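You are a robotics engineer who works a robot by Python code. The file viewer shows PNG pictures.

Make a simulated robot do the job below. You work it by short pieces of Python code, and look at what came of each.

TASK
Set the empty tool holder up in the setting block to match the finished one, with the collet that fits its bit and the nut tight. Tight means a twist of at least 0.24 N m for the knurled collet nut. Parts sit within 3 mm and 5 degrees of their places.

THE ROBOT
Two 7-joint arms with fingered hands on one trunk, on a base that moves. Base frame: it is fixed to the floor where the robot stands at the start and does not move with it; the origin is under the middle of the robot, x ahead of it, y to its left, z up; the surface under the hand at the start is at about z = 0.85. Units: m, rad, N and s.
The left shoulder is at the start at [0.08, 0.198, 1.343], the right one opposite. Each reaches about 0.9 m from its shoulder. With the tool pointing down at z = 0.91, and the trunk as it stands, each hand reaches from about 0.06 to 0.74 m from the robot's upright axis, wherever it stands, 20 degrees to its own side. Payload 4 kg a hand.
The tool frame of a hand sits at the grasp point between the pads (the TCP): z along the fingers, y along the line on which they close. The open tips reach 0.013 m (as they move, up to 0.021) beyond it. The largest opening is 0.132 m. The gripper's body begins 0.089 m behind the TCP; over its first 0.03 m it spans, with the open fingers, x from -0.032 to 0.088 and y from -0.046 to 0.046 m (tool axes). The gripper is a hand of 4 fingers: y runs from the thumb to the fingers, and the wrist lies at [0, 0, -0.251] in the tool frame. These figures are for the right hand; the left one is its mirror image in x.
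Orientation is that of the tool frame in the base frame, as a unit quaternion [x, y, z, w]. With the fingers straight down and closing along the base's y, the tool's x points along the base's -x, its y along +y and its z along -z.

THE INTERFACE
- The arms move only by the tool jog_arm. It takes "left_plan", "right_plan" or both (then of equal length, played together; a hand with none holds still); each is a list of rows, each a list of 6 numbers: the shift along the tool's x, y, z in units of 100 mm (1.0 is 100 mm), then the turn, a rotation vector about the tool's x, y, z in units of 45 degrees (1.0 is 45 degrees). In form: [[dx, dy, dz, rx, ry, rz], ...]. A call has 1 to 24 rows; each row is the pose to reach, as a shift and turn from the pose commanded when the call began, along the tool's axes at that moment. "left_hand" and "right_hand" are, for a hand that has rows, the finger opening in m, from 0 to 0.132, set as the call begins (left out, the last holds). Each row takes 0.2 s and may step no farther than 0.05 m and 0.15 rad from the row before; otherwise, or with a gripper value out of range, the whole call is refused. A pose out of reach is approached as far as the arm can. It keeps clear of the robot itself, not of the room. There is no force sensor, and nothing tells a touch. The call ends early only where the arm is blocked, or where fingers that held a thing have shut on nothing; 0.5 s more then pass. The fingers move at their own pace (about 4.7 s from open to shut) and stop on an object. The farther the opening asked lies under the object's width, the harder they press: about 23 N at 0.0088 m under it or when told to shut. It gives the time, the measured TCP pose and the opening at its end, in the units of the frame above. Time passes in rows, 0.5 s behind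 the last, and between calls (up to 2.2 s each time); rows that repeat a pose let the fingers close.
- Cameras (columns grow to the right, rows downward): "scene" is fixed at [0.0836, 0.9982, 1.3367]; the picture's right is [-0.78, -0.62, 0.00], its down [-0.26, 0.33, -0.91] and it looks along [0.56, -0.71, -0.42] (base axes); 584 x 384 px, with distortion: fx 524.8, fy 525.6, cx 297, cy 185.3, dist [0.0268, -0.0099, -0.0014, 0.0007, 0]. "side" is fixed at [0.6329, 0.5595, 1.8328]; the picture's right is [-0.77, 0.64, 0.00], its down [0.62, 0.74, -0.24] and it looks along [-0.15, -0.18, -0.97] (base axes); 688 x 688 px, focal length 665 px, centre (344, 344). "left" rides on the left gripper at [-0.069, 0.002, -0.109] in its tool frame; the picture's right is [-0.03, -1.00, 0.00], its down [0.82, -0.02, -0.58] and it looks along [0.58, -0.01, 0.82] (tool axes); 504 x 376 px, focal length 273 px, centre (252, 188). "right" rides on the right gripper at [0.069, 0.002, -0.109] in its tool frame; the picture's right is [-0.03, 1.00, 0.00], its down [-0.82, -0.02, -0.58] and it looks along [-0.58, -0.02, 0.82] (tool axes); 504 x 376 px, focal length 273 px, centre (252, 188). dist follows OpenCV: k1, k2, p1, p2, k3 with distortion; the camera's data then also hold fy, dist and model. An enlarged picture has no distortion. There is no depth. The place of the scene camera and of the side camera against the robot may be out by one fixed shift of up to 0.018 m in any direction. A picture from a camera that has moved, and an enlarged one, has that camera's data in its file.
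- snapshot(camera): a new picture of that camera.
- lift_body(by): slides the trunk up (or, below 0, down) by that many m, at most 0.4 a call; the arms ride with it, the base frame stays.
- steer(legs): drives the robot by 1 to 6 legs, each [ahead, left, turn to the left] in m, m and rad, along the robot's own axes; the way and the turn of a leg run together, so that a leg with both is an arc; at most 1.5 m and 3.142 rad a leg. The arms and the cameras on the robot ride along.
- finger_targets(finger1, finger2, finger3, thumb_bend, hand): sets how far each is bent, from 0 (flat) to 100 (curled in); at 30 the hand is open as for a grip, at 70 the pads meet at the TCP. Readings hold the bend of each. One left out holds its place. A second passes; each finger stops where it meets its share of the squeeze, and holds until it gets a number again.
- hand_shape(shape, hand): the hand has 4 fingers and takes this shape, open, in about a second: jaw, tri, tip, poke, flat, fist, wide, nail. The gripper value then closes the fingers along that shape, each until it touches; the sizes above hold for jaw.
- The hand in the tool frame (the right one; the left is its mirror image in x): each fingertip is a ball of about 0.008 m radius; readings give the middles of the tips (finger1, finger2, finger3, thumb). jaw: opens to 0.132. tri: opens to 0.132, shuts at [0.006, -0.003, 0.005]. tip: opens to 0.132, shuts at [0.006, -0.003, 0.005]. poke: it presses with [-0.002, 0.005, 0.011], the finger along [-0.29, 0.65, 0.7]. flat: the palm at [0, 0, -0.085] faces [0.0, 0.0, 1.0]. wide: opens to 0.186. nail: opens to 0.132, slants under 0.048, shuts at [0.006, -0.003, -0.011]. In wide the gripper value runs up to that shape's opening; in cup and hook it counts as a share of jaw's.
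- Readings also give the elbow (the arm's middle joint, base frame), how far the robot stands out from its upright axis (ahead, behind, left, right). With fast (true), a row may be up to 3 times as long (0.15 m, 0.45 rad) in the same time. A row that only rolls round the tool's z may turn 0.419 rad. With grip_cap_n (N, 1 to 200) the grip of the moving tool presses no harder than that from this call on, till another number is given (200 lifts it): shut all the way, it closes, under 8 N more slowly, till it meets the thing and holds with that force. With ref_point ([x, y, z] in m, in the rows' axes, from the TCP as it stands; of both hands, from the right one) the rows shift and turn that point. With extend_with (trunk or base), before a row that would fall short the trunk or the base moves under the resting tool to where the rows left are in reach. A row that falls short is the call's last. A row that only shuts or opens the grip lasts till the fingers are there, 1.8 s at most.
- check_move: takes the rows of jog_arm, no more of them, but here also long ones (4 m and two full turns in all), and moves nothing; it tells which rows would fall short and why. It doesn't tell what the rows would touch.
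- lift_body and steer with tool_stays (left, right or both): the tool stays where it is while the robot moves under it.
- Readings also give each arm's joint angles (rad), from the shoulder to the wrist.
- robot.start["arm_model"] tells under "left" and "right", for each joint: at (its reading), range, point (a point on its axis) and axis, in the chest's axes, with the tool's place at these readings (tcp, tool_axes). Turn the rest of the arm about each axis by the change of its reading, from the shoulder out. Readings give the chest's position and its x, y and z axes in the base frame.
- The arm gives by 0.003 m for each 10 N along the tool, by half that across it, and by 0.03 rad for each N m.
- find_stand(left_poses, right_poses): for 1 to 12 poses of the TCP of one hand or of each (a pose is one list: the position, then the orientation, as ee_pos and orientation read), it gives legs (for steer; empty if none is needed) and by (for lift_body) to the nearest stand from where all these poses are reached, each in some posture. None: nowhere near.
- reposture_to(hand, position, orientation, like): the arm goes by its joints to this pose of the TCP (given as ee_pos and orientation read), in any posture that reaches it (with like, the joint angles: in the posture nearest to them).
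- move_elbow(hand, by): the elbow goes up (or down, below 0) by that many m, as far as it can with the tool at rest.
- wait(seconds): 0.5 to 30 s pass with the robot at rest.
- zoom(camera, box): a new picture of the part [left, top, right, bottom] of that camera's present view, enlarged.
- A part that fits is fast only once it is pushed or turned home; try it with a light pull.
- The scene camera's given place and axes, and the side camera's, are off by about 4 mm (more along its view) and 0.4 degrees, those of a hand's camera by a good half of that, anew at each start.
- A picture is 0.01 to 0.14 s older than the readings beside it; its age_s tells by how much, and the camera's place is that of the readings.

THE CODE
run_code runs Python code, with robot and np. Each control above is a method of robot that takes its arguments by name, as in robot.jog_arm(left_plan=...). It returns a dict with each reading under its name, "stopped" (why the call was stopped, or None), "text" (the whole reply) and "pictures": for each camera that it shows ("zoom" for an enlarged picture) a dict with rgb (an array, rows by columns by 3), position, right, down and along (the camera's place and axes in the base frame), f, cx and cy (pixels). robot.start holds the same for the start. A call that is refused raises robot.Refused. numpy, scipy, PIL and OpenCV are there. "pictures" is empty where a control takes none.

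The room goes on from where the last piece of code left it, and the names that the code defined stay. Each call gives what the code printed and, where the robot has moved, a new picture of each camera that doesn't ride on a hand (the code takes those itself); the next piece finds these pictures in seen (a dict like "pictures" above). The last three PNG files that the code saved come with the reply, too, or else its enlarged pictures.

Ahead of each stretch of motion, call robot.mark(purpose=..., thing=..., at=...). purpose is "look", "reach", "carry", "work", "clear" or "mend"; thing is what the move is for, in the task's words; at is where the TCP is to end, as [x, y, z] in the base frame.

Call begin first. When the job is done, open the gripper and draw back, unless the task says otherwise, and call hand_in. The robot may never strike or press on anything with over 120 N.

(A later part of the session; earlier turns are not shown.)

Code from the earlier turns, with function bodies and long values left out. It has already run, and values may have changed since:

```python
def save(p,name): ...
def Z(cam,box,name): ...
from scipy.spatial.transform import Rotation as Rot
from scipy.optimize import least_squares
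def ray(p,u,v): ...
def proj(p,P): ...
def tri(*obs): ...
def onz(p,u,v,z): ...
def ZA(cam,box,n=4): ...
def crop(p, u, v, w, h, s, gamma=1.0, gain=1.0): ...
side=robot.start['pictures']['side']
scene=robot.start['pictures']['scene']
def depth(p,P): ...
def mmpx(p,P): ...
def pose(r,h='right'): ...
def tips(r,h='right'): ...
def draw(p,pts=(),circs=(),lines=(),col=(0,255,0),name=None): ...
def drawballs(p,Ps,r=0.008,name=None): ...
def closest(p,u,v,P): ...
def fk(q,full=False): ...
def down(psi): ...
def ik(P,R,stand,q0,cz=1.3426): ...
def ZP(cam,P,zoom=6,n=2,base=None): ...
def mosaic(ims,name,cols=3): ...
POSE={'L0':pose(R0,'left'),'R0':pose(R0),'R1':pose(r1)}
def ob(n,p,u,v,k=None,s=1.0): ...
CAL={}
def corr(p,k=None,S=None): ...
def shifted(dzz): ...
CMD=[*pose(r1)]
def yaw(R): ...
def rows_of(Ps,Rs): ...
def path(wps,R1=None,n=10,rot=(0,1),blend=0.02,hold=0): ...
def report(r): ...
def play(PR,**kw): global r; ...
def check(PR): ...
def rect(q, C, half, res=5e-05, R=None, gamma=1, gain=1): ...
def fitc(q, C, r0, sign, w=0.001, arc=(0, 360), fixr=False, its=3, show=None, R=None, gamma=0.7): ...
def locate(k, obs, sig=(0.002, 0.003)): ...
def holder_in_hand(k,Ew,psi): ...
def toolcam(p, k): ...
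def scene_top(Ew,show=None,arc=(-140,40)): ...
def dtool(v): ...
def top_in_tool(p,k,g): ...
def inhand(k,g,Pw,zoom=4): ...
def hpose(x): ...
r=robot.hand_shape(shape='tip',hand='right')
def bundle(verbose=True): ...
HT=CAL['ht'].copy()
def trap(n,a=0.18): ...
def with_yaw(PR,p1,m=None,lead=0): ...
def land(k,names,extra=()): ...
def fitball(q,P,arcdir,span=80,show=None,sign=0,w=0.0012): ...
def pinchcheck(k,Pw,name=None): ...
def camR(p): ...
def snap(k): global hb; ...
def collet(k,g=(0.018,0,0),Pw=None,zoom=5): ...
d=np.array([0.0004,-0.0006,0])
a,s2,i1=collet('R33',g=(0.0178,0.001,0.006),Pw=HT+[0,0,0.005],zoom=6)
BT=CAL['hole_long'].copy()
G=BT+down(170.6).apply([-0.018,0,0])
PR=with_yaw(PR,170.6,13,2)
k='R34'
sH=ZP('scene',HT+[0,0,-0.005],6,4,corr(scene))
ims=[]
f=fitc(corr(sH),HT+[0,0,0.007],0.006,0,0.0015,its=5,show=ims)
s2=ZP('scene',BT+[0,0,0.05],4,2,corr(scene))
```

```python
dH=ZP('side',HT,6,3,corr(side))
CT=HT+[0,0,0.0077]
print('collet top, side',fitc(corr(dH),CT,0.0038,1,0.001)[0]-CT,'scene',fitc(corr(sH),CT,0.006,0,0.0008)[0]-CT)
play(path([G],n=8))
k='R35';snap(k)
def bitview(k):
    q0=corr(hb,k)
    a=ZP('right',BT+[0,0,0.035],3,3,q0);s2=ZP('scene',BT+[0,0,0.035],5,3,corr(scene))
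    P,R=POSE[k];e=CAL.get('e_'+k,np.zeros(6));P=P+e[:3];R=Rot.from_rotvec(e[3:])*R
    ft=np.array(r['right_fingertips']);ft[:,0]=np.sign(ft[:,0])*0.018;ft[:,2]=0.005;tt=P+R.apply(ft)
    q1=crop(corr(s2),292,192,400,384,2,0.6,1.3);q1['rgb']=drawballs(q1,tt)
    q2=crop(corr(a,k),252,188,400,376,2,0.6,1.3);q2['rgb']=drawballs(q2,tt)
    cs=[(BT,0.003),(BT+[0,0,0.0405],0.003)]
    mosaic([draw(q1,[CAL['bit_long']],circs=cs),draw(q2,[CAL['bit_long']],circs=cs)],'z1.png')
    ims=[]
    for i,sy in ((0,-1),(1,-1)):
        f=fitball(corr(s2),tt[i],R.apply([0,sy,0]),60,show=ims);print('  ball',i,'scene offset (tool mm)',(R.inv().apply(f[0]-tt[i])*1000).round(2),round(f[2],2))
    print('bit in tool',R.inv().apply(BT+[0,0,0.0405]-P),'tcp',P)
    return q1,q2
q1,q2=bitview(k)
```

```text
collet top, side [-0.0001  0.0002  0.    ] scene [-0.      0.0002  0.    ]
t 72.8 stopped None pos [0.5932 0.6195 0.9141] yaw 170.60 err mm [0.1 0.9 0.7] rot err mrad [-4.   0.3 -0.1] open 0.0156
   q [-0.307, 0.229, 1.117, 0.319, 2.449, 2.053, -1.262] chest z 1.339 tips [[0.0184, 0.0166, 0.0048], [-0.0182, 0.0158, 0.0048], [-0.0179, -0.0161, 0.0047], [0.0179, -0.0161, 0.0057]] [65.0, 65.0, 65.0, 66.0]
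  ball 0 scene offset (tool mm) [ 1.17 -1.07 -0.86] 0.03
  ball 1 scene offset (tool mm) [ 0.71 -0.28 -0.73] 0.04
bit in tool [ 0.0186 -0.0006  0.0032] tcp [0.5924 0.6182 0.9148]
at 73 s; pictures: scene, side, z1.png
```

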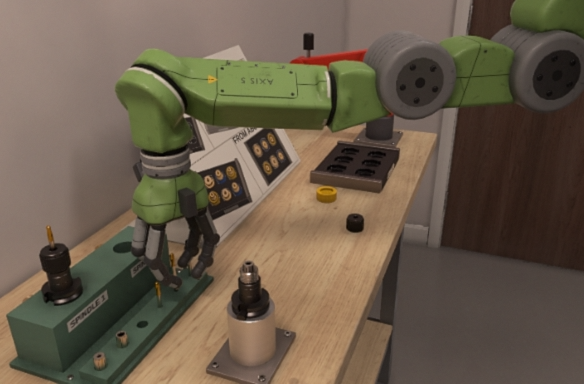

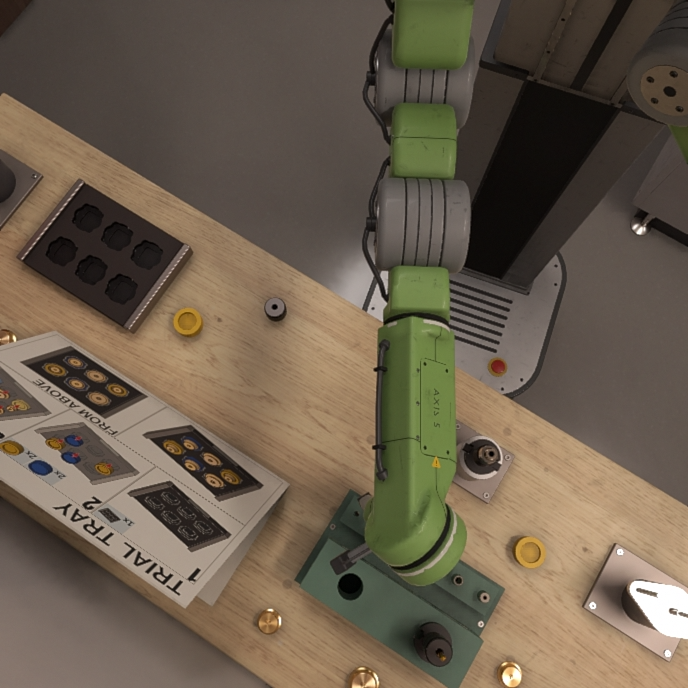

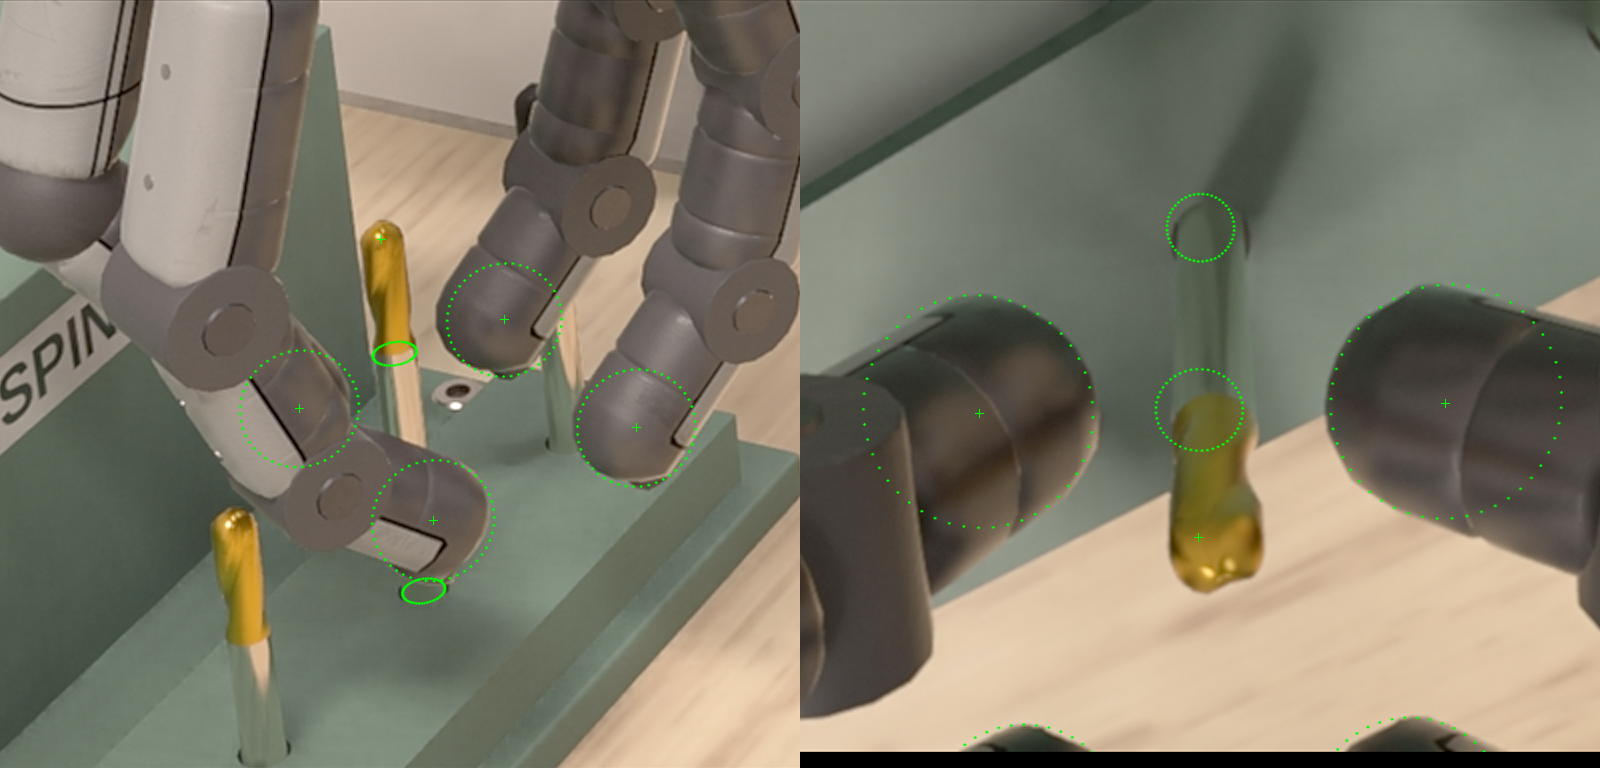

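```python
k='R35';P,R=POSE[k]
ft=np.array(r['right_fingertips']);ft[:,0]=np.sign(ft[:,0])*0.018;ft[:,2]=0.005;ft[:,1]=np.sign(ft[:,1])*0.0161;tt=P+R.apply(ft)
sob=[(tt[i],proj(q1,fitball(q1,tt[i],R.apply([0,sy,0]),60,w=0.002)[0])) for i,sy in ((0,-1),(1,-1),(2,1))]
hob=[(BT,(411,236)),(BT+[0,0,0.0417],(413,434)),(CAL['bit_long'],(415,548))]
def f(d):
    return np.concatenate([(proj(q1,X+d)-uv)*mmpx(q1,X) for X,uv in sob]+[(proj(q2,X-d)-uv)*mmpx(q2,X)*w for (X,uv),w in zip(hob,(2,2,0.7))])
so=least_squares(f,np.zeros(3),x_scale=1e-3);print(so.x*1000,so.fun.round(2))
pt=P+so.x;print(pt,pt-CMD[0],'bit in tool',R.inv().apply(BT+[0,0,0.038]-pt))
```

```text
[1.3001 0.617  0.6254] [-0.24  0.28 -0.46 -0.03 -0.32  0.18 -0.25  0.43 -0.25 -0.67 -0.1   0.06]
[0.5937 0.6188 0.9154] [0.0006 0.0002 0.002 ] bit in tool [0.0174 0.0002 0.0064]
at 73 s; pictures: none, as the robot has not moved
```

```python
def bitheld(k,Pw,zoom=5):
    snap(k);a=ZP('right',[0.018,0,0.012],3,2,toolcam(hb,k));q=crop(toolcam(a,k),252,188,400,376,1.5,0.6,1.2)
    s2=ZP('scene',Pw,zoom,2,corr(scene))
    return a,s2,[crop(s2,292,192,400,384,1.5,0.6,1.3)['rgb'],draw(q,[[0.018,0,-0.015]],circs=[([0.018,0,0.0027],0.003)])]
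play(path([dtool([-0.0004,0,0])],n=3,hold=5),right_hand=0.0,grip_cap_n=4)
a,s2,i0=bitheld('R36',BT+[0,0,0.035])
ft=np.array(r['right_fingertips']);gap=ft[0,1]-ft[3,1];print('gap',gap)
i1=[]
if 0.015<gap<0.0195:
    robot.mark(purpose='carry',thing='bit',at=[float(HT[0]),float(HT[1]+0.018),1.006])
    play(path([CMD[0]+[0,0,0.008]],n=3))
    a,s2,i1=bitheld('R37',BT+[0,0,0.035])
mosaic(i0+i1,'z1.png',2)
```

```text
t 75.4 stopped None pos [0.593  0.6199 0.9136] yaw 170.60 err mm [0.3 1.2 0.2] rot err mrad [-4.   0.3 -0.1] open 0.0
   q [-0.307, 0.229, 1.115, 0.321, 2.45, 2.049, -1.26] chest z 1.339 tips [[0.0189, 0.0109, 0.0065], [-0.017, 0.0063, 0.0036], [-0.0181, -0.0065, 0.0042], [0.0181, -0.006, 0.0054]] [68.0, 71.0, 71.0, 70.0]
gap 0.0169
t 76.2 stopped None pos [0.5933 0.6189 0.9206] yaw 170.60 err mm [ 0.6  0.2 -0.8] rot err mrad [-2.   0.2 -0.1] open 0.0
   q [-0.307, 0.223, 1.136, 0.319, 2.44, 2.068, -1.272] chest z 1.339 tips [[0.0189, 0.0109, 0.0065], [-0.017, 0.0063, 0.0036], [-0.0181, -0.0065, 0.0042], [0.0181, -0.006, 0.0054]] [68.0, 71.0, 71.0, 70.0]
at 76 s; pictures: scene, side, z1.png
```

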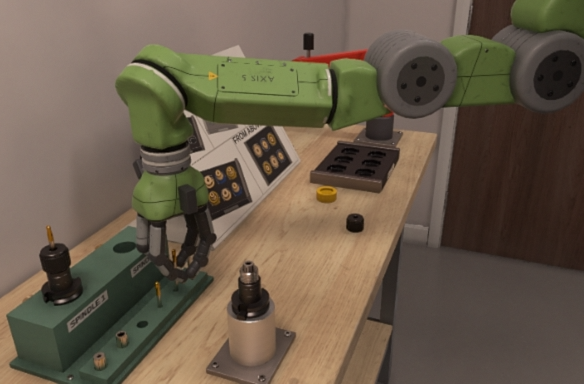

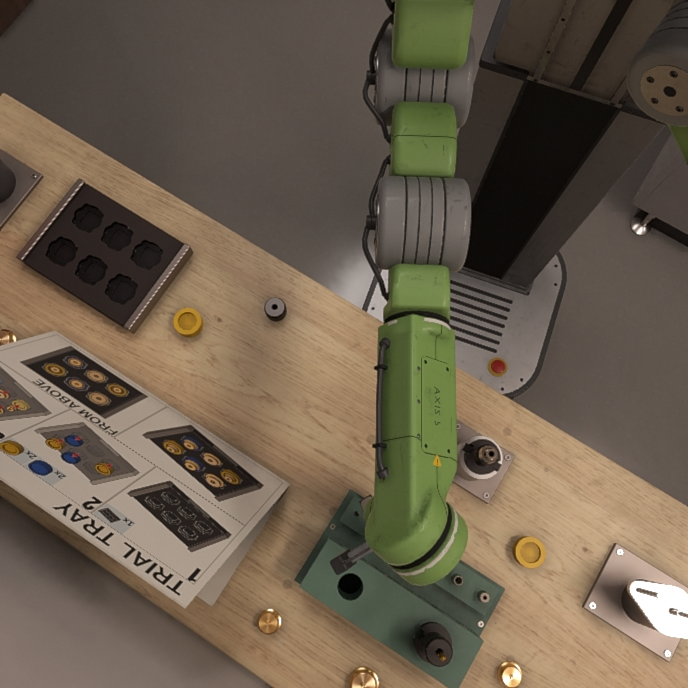

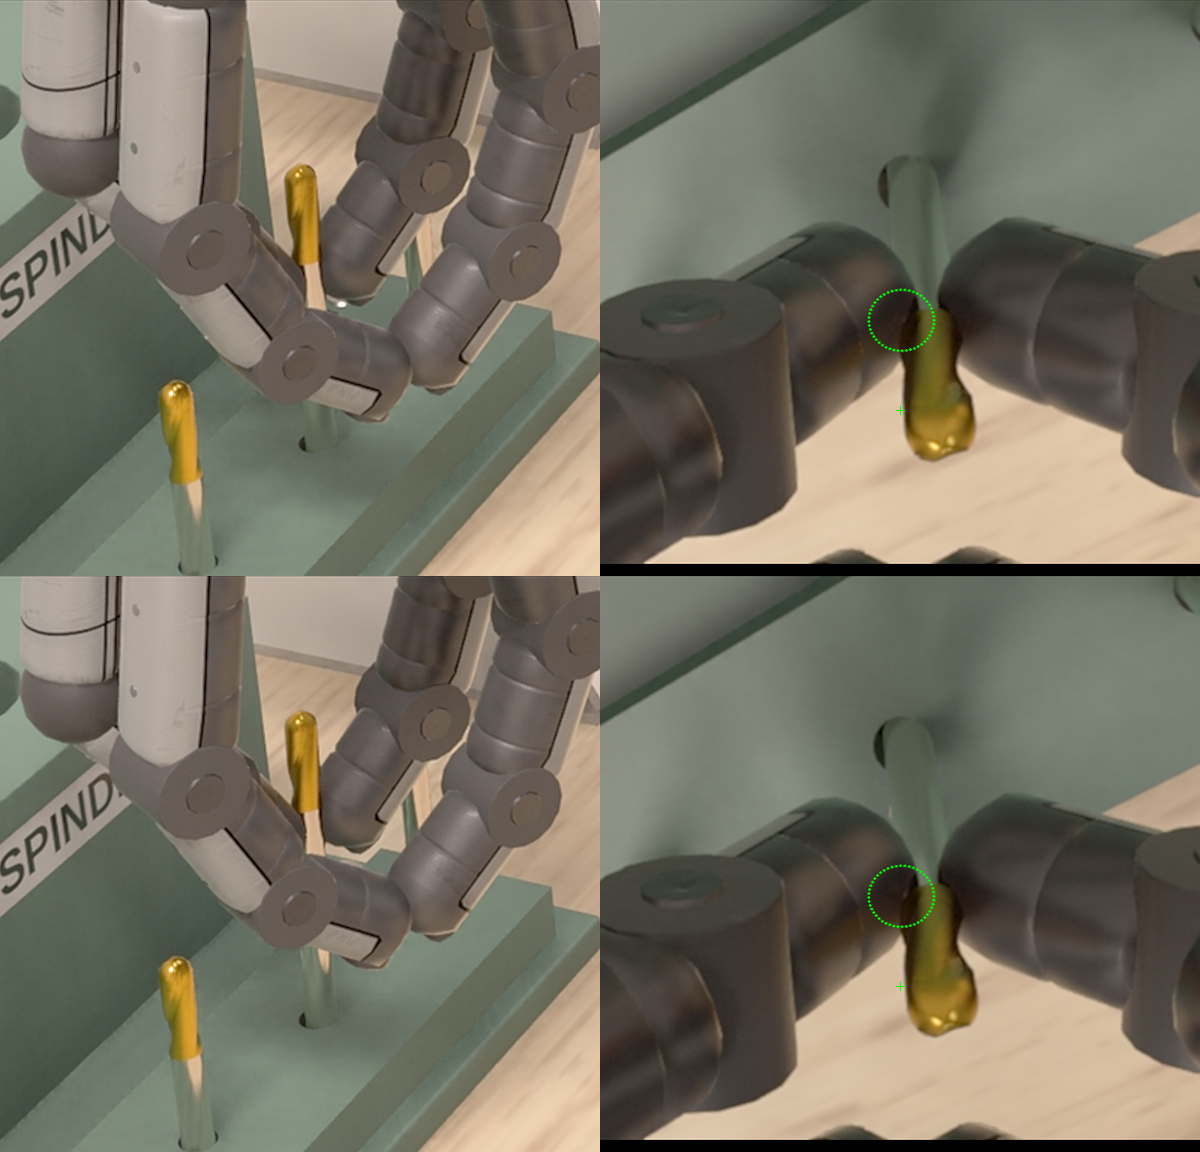

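```python
play(path([CMD[0]+[0,0,0.022]],n=5))
k='R38';a,s2,i1=bitheld(k,BT+[0,0,0.05],5)
q1=crop(corr(s2),292,192,400,384,2,0.6,1.3);q2=crop(corr(a,k),252,188,400,376,2,0.6,1.3)
mosaic([q1['rgb'],q2['rgb']],'z1.png',2)
```

```text
t 77.5 stopped None pos [0.5934 0.6187 0.9434] yaw 170.60 err mm [0.7 0.  0. ] rot err mrad [-4.   0.3 -0.1] open 0.0
   q [-0.307, 0.223, 1.196, 0.304, 2.402, 2.135, -1.309] chest z 1.339 tips [[0.0189, 0.0109, 0.0065], [-0.017, 0.0063, 0.0036], [-0.0181, -0.0065, 0.0042], [0.0181, -0.006, 0.0054]] [68.0, 71.0, 71.0, 70.0]
at 78 s; pictures: scene, side, z1.png
```

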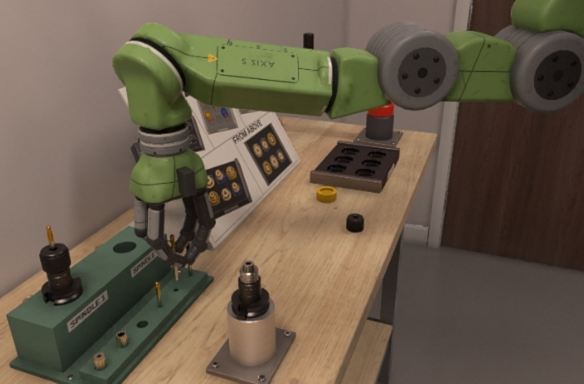

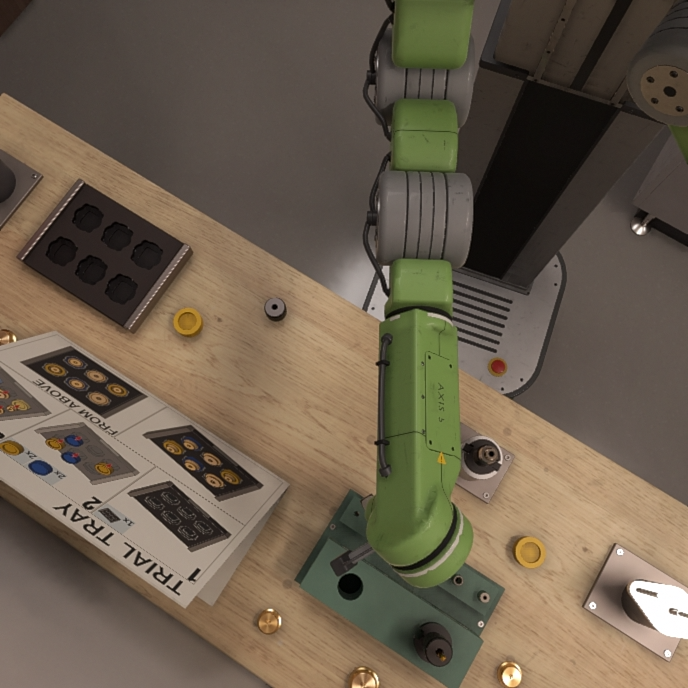

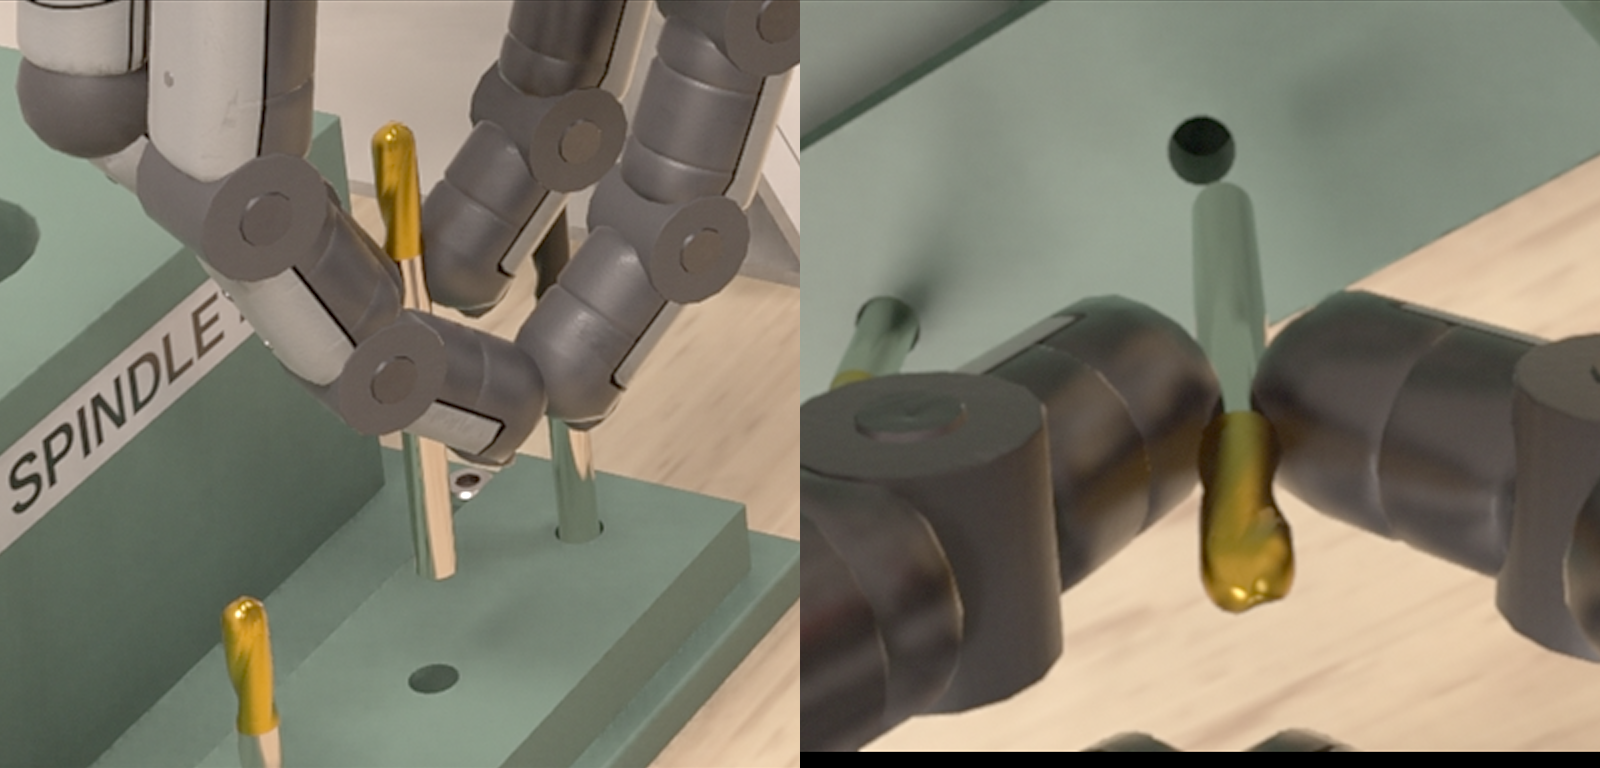

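```python
P,R=POSE[k]
ft=np.array(r['right_fingertips']);ft[:,0]=np.sign(ft[:,0])*0.018;tt=P+R.apply(ft)
qt=crop(toolcam(a,k),252,188,400,376,2)
d0=(pose(r)[0]+CMD[0])/2-P
def f(d):return np.r_[(proj(q2,BT-d)-[402,150])*mmpx(q2,BT)*10,(d-d0-[0,0,0.001])*1000]
d=least_squares(f,np.zeros(3),x_scale=1e-3).x;pt=P+d;print(pt,pt-CMD[0])
q3=dict(q2);q3['position']=q2['position']+d
top=tri((q1,394,141),(q3,448,567));bot=tri((q1,435,568),(q3,423,211))
print(top,bot,'len',np.linalg.norm(top[0]-bot[0])+0.003)
bt_top,bt_bot=R.inv().apply(top[0]-pt),R.inv().apply(bot[0]-pt);print(bt_top,bt_bot)
CT=HT+[0,0.0002,0.0077]
G=CT+[0,0,0.006]-down(85).apply(bt_bot);print(G)
PR=path([CMD[0]+[0,0,0.06],CMD[0]+[-0.02,0,0.115],G+[0,0,0.014],G],n=22,blend=0.035)
PR=with_yaw(PR,85,13,7);check(PR)
```

```text
[0.593  0.6187 0.9444] [0.0003 0.     0.001 ]
(array([0.609 , 0.613 , 0.9599]), [0.24, 0.24]) (array([0.6098, 0.6138, 0.8899]), [0.02, 0.02]) len 0.07301675233676243
[ 0.0167  0.0031 -0.0154] [0.0174 0.0019 0.0546]
[0.4536 0.6446 1.048 ]
every row is in reach
right fingertips at the last pose, as now bent (base frame): [[0.441, 0.628, 1.042], [0.449, 0.663, 1.044], [0.461, 0.662, 1.044], [0.458, 0.626, 1.042]]
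at 78 s; pictures: scene, side
```

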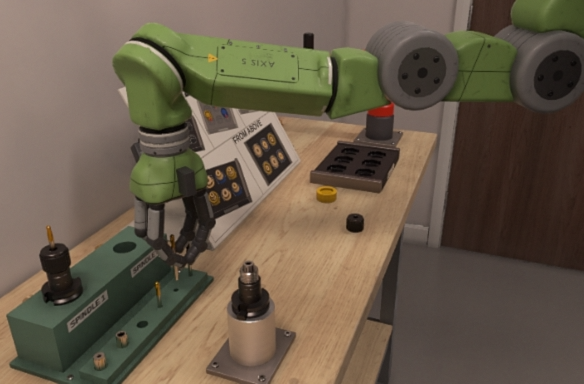

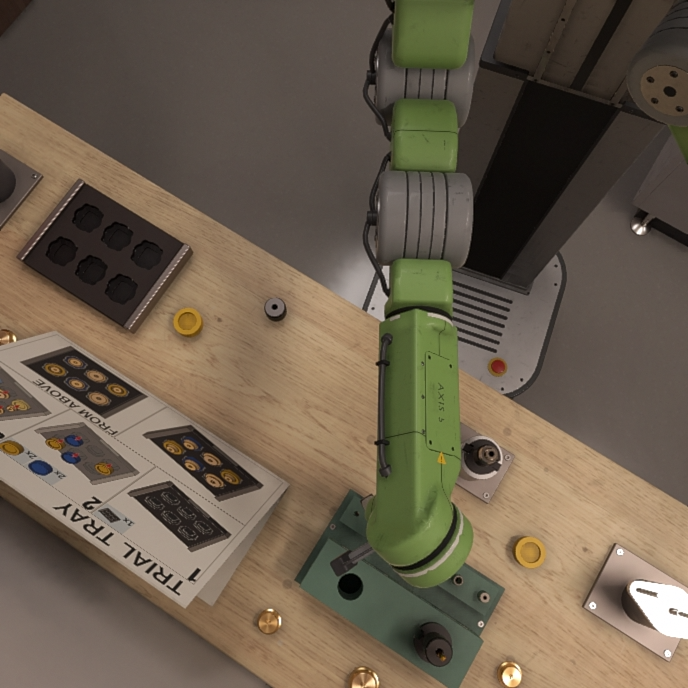

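```python
G[2]-=0.001
PR=path([CMD[0]+[0,0,0.06],CMD[0]+[-0.02,0,0.115],G+[0,0,0.014],G],n=22,blend=0.035)
PR=with_yaw(PR,85,13,7)
play(PR)
def overcollet(k,h=0.005):
    snap(k);a=ZP('right',CT+[0,0,0.004],6,3,corr(hb,k));s2=ZP('scene',CT+[0,0,0.012],6,3,corr(scene))
    f=fitc(corr(a,k),CT,0.00593,0,0.0015,arc=(150,390),its=4);print('collet in hand cam',(f[0]-CT)*1000,f[1:])
    u,v=proj(corr(s2),CT+[0,0,h]);q1=crop(corr(s2),u,v-20,160,160,5,0.7,1.1)
    u,v=proj(corr(a,k),CT+[0,0,h]);q2=crop(corr(a,k),u,v,267,267,3,0.7,1.1)
    mosaic([draw(q1,lines=[(CT,CT+[0,0,0.03])]),draw(q2,circs=[(f[0],f[1])],lines=[(f[0],f[0]+[0,0,0.03])])],'z1.png')
    return q1,q2,f[0]
q1,q2,c_h=overcollet('R39')
```

```text
t 82.2 stopped None pos [0.4526 0.645  1.046 ] yaw 84.89 err mm [-1.   0.4 -1. ] rot err mrad [-2.9 -2.7 -1.8] open 0.0
   q [-0.574, -0.007, 1.482, 0.569, 1.901, 2.8, -0.051] chest z 1.3396 tips [[0.0189, 0.0109, 0.0065], [-0.017, 0.0063, 0.0036], [-0.0181, -0.0065, 0.0042], [0.0181, -0.006, 0.0054]] [68.0, 71.0, 71.0, 70.0]
collet in hand cam [-0.4446  0.2414  0.    ] (np.float64(0.005953838652740367), 0.04965698121536192)
at 82 s; pictures: scene, side, z1.png
```

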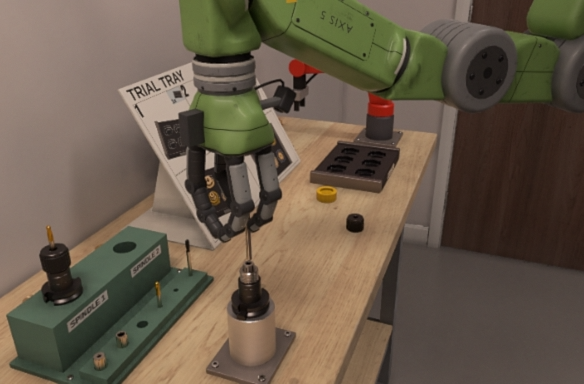

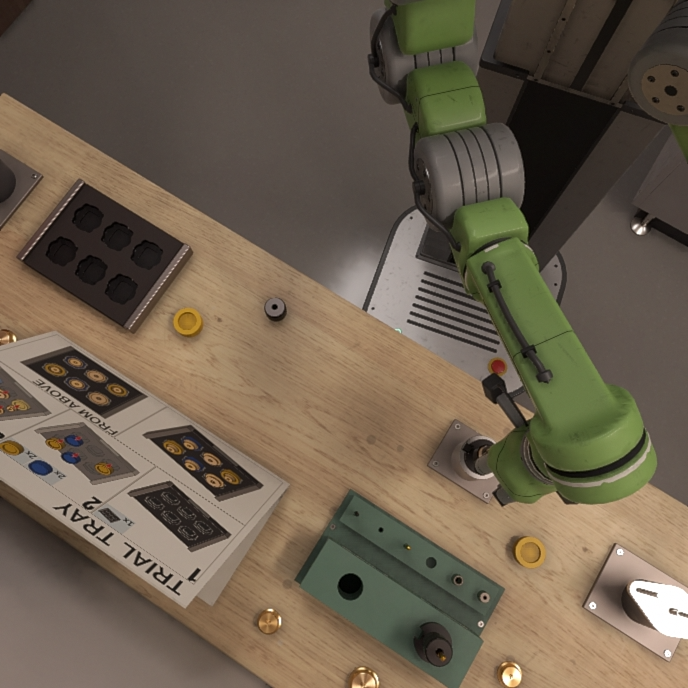

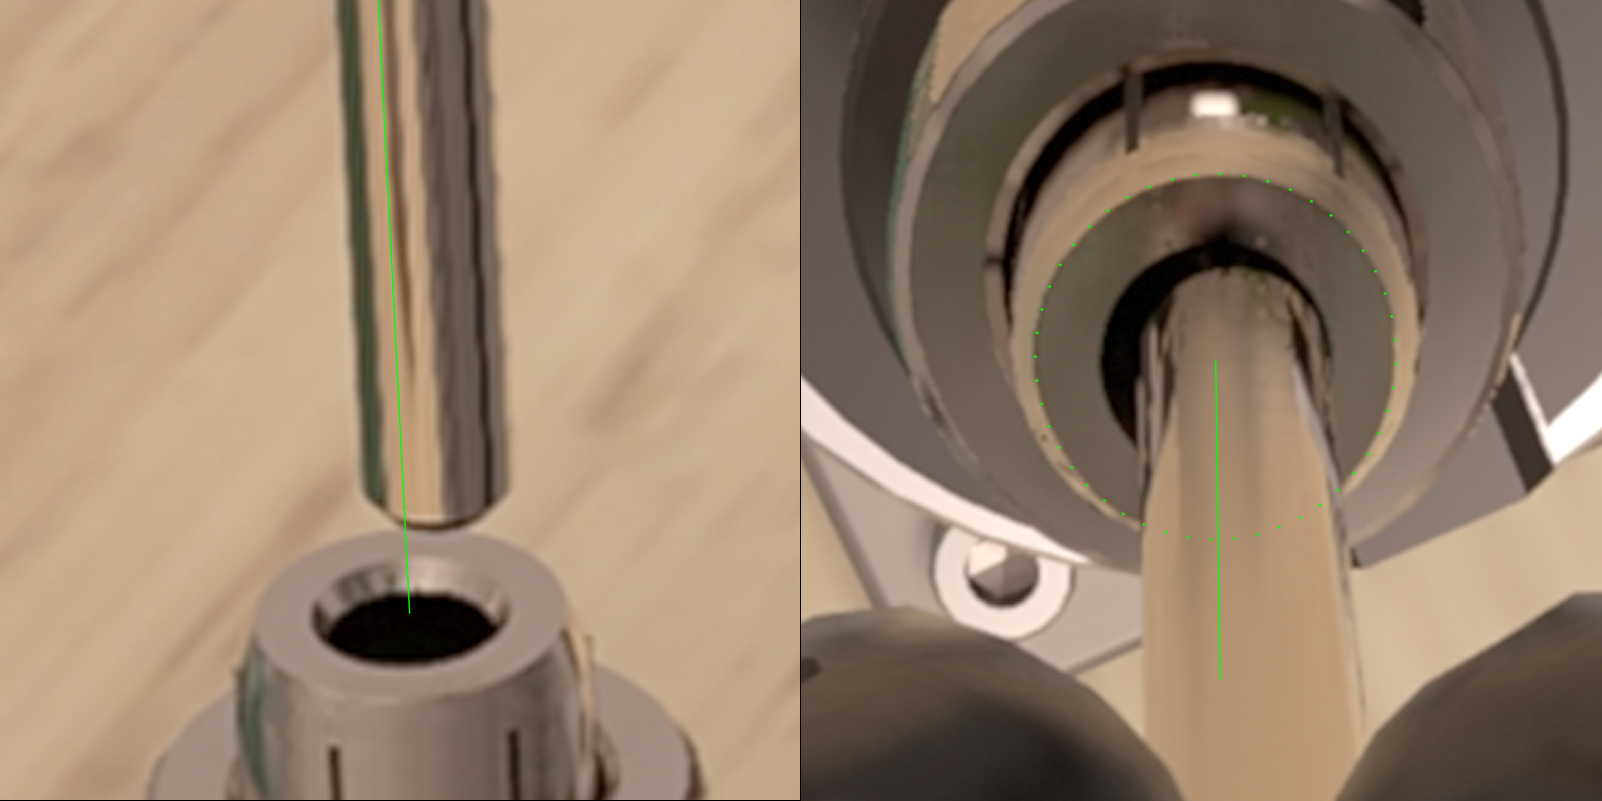

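```python
def bitend(us,uh):
    q3=dict(q2);q3['position']=q2['position']-(c_h-CT);t=tri((q1,*us),(q3,*uh));print('end - collet mm',((t[0]-CT)*1000).round(2),t[1]);return t[0]-CT
e=bitend((436,480),(434,358))
play(path([CMD[0]+[0.0006,0.0011,-0.003]],n=5))
q1,q2,c_h=overcollet('R40',0.003)
```

```text
end - collet mm [-0.62 -1.47  5.53] [0.19, 0.19]
t 83.3 stopped None pos [0.453  0.6461 1.0429] yaw 85.06 err mm [-1.2  0.4 -1.1] rot err mrad [-2.9 -2.7  1. ] open 0.0
   q [-0.574, -0.002, 1.468, 0.567, 1.934, 2.763, -0.017] chest z 1.3411 tips [[0.0189, 0.0109, 0.0065], [-0.017, 0.0063, 0.0036], [-0.0181, -0.0065, 0.0042], [0.0181, -0.006, 0.0054]] [68.0, 71.0, 71.0, 70.0]
collet in hand cam [-0.2872 -0.6459  0.    ] (np.float64(0.006576930708140807), 0.1278521715989871)
at 83 s; pictures: scene, side, z1.png
```

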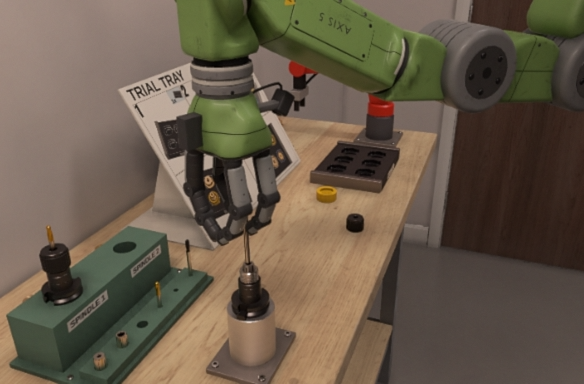

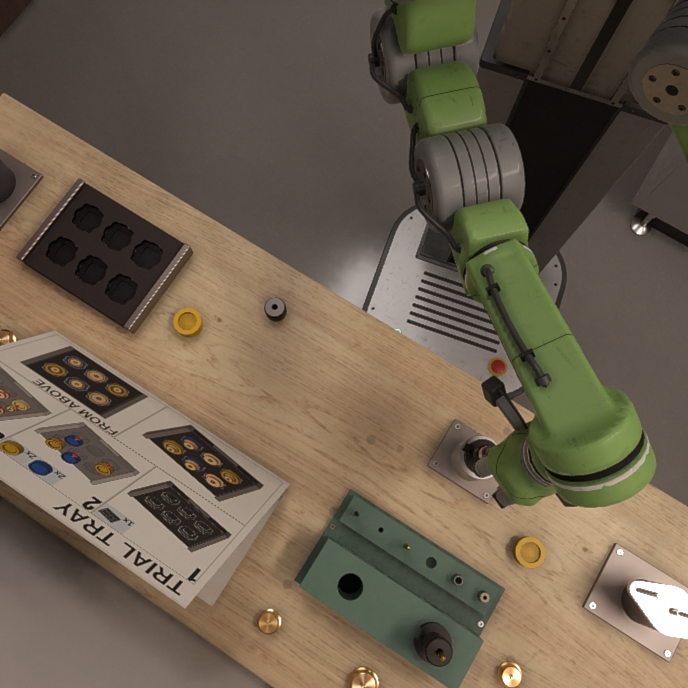

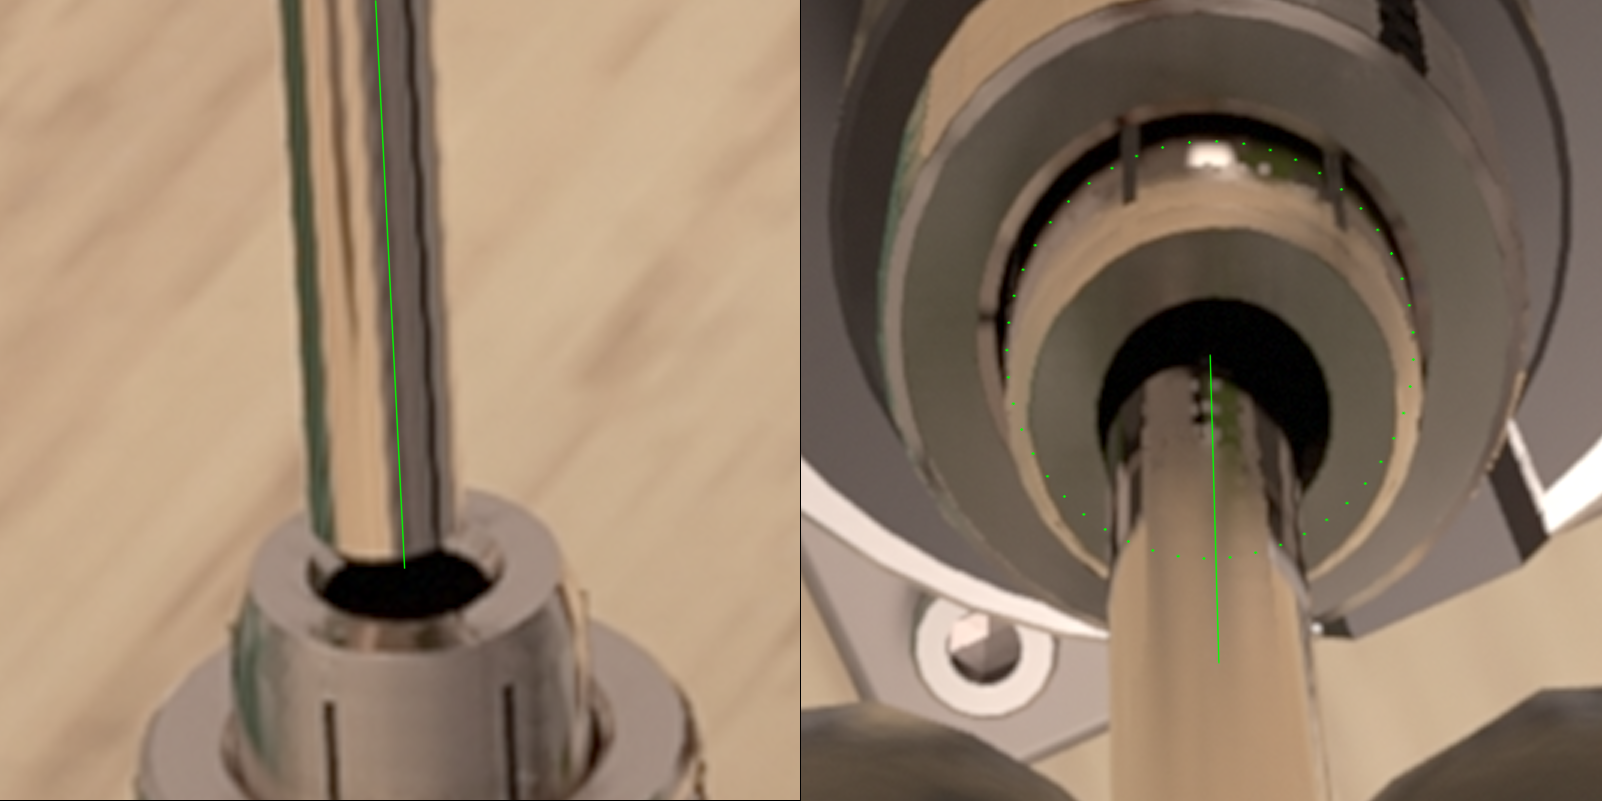

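```python
play(path([CMD[0]+[-0.0002,-0.0003,-0.001],CMD[0]+[-0.0003,-0.0004,-0.010]],n=6))
k='R41';a,s2,i1=bitheld(k,CT+[0,0,0.025],5)
q1=crop(corr(s2),292,192,400,384,2,0.6,1.3)
mosaic([draw(q1,lines=[(CT,CT+[0,0,0.07])]),i1[1]],'z1.png',2)
```

```text
t 84.8 stopped None pos [0.4534 0.646  1.0328] yaw 84.89 err mm [-0.5  0.7 -1.2] rot err mrad [-2.9 -2.7 -1.8] open 0.0
   q [-0.574, -0.016, 1.431, 0.611, 1.953, 2.742, 0.002] chest z 1.3411 tips [[0.0189, 0.0109, 0.0065], [-0.017, 0.0063, 0.0036], [-0.0181, -0.0065, 0.0042], [0.0181, -0.006, 0.0054]] [68.0, 71.0, 71.0, 70.0]
at 85 s; pictures: scene, side, z1.png
```

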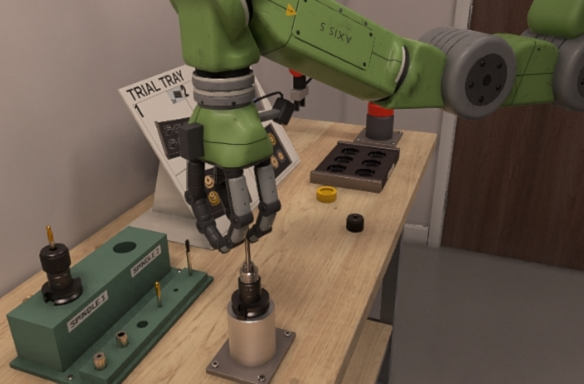

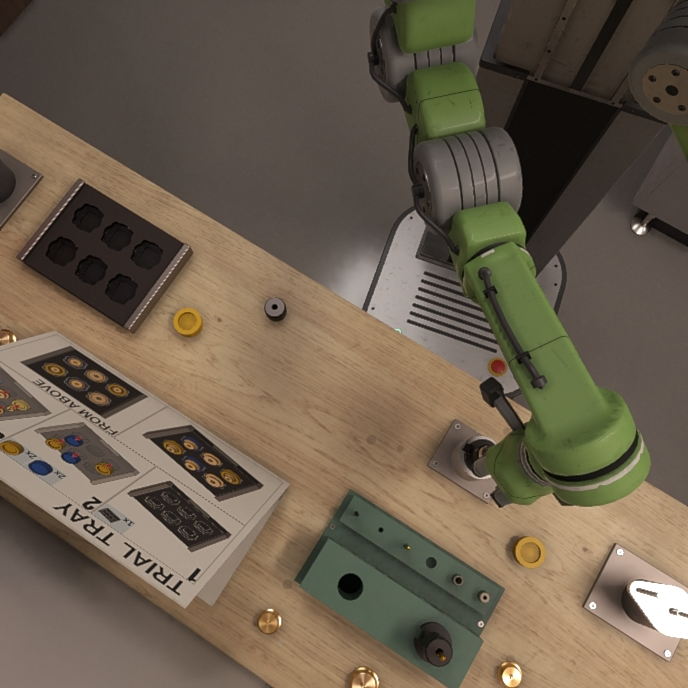

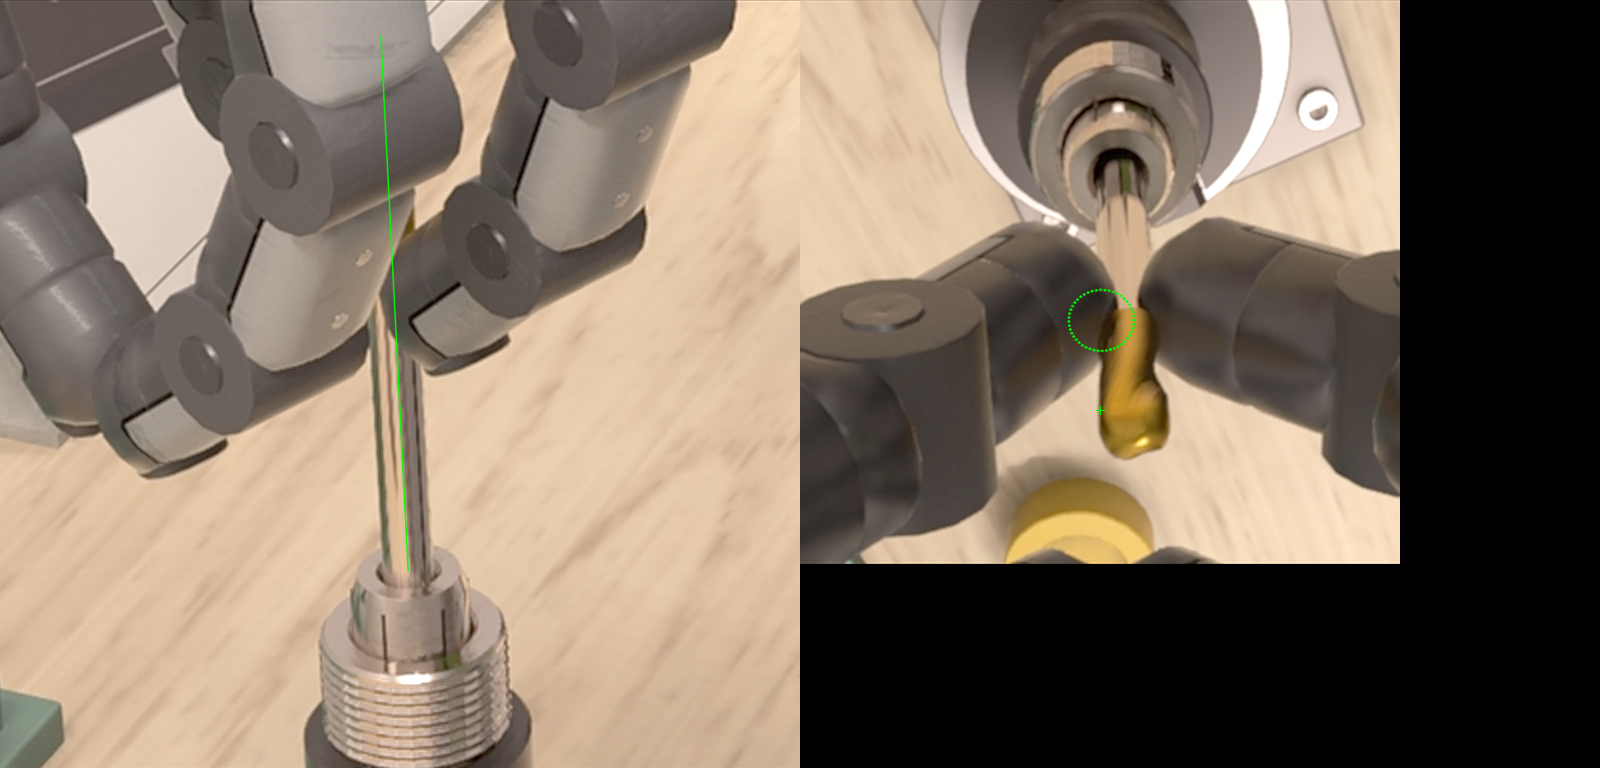

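```python
play(path([CMD[0]+[0,0,-0.029]],n=8))
a,s2,i0=bitheld('R42',CT+[0,0,0.015],5)
robot.mark(purpose='clear',thing='bit',at=[float(x) for x in CMD[0]+[0,0,0.045]])
play(path([CMD[0]],n=1),right_hand=0.018)
a,s2,i1=bitheld('R43',CT+[0,0,0.015],5)
mosaic(i0+i1,'z1.png',2)
```

```text
t 86.6 stopped None pos [0.4537 0.6454 1.0037] yaw 84.89 err mm [-0.2  0.1 -1.3] rot err mrad [-2.9 -2.7 -1.8] open 0.0
   q [-0.574, -0.045, 1.388, 0.632, 2.075, 2.599, 0.124] chest z 1.3409 tips [[0.0189, 0.0109, 0.0065], [-0.017, 0.0063, 0.0036], [-0.0181, -0.0065, 0.0042], [0.0181, -0.006, 0.0054]] [68.0, 71.0, 71.0, 70.0]
t 88.1 stopped None pos [0.4537 0.6454 1.004 ] yaw 85.06 err mm [-0.2  0.1 -1. ] rot err mrad [-0.1 -2.8  1. ] open 0.019
   q [-0.574, -0.045, 1.388, 0.632, 2.075, 2.599, 0.124] chest z 1.3409 tips [[0.0185, 0.0168, 0.0052], [-0.0175, 0.0171, 0.0058], [-0.0181, -0.017, 0.0054], [0.0178, -0.0175, 0.0053]] [64.0, 65.0, 65.0, 64.0]
at 88 s; pictures: scene, side, z1.png
```

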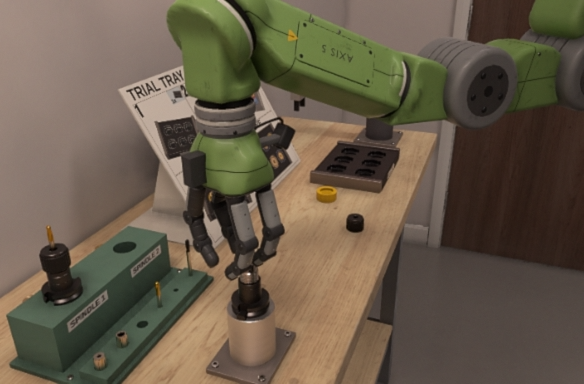

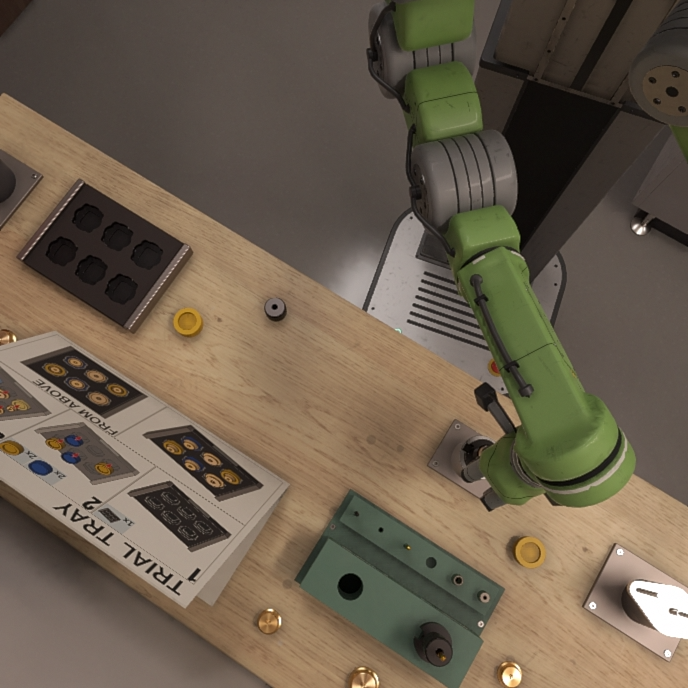

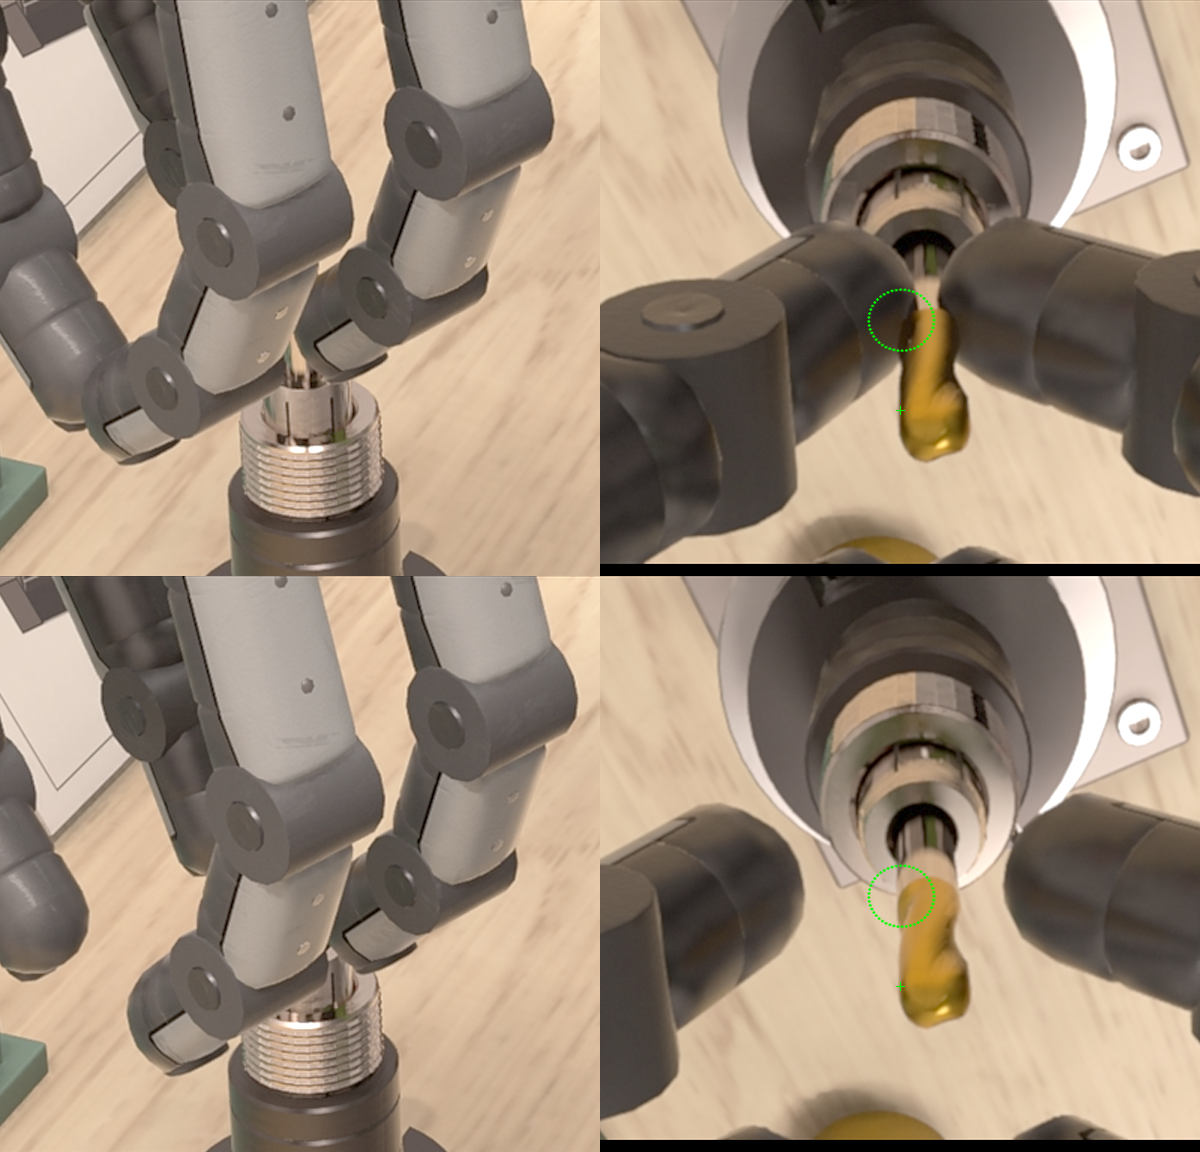

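```python
N=CAL['nut_top'].copy()
CMD[0]=CMD[0]+[0,0,-0.0005]
G=np.array([N[0],N[1],0.897])
robot.mark(purpose='reach',thing='knurled collet nut',at=[float(N[0]),float(N[1]),0.867])
PR=path([CMD[0]+[0,0,0.058],CMD[0]+[0.015,-0.09,0.055],G+[0,0,0.06],G],n=24,blend=0.022)
PR=with_yaw(PR,188,18,5)
print(np.array(PR[0][:9]))
txt=robot.check_move(right_plan=rows_of(*PR))['text'];print(txt)
if 'every row is in reach' in txt:
    play(PR,right_hand=0.034)
    k='R44';snap(k)
    pt,Rt,ims=land(k,[('nut_top',0.0045,1)])
    print(pt,'nut in tool',Rt.inv().apply(N-pt))
    sH=ZP('scene',HT+[0,0,0.012],6,4,corr(scene));dH=ZP('side',HT,6,3,corr(side))
    sF=ZP('scene',CAL['fin_nut']+[0,0,0.005],6,4,corr(scene))
    u,v=proj(corr(sH),HT+[0,0,0.025]);qa=crop(corr(sH),u,v,160,260,3,0.7)
    u,v=proj(corr(sF),CAL['fin_nut']+[0,0,0.014]);qb=crop(corr(sF),u,v,160,260,3,0.7)
    F=CAL['fin_nut']
    mosaic([draw(qa,circs=[(HT,0.0103),([HT[0],HT[1],1.021],0.003),([HT[0],HT[1],1.003],0.003)]),draw(qb,circs=[(F,0.0145),([F[0],F[1],1.021],0.003),([F[0],F[1],1.003],0.003)]),draw(corr(hb,k),[N])],'z1.png')
```

```text
[[0.4539 0.6453 1.007 ]
 [0.4539 0.6453 1.0143]
 [0.4539 0.6453 1.0259]
 [0.4539 0.6452 1.0415]
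 [0.4551 0.638  1.0582]
 [0.4586 0.617  1.0615]
 [0.4627 0.5927 1.0607]
 [0.4671 0.5663 1.0594]
 [0.4721 0.539  1.0534]]
right hand would fall short: row 7, 8, 9, 10, 11, 12, 13, 14, 15, 16, 17, 18, 19, 20, 21, 22, 23, 24 (row 7: joint 3, 6 at its end (1 is at the shoulder); short by 0.02 m and 0.052 rad; another posture of the arm reaches the last pose; with extend_with the robot looks for a place from which the rows are in reach)
right fingertips at the last pose, as now bent (base frame): [[0.545, 0.26, 0.892], [0.509, 0.255, 0.891], [0.504, 0.289, 0.892], [0.54, 0.294, 0.892]]
at 88 s; pictures: scene, side
```

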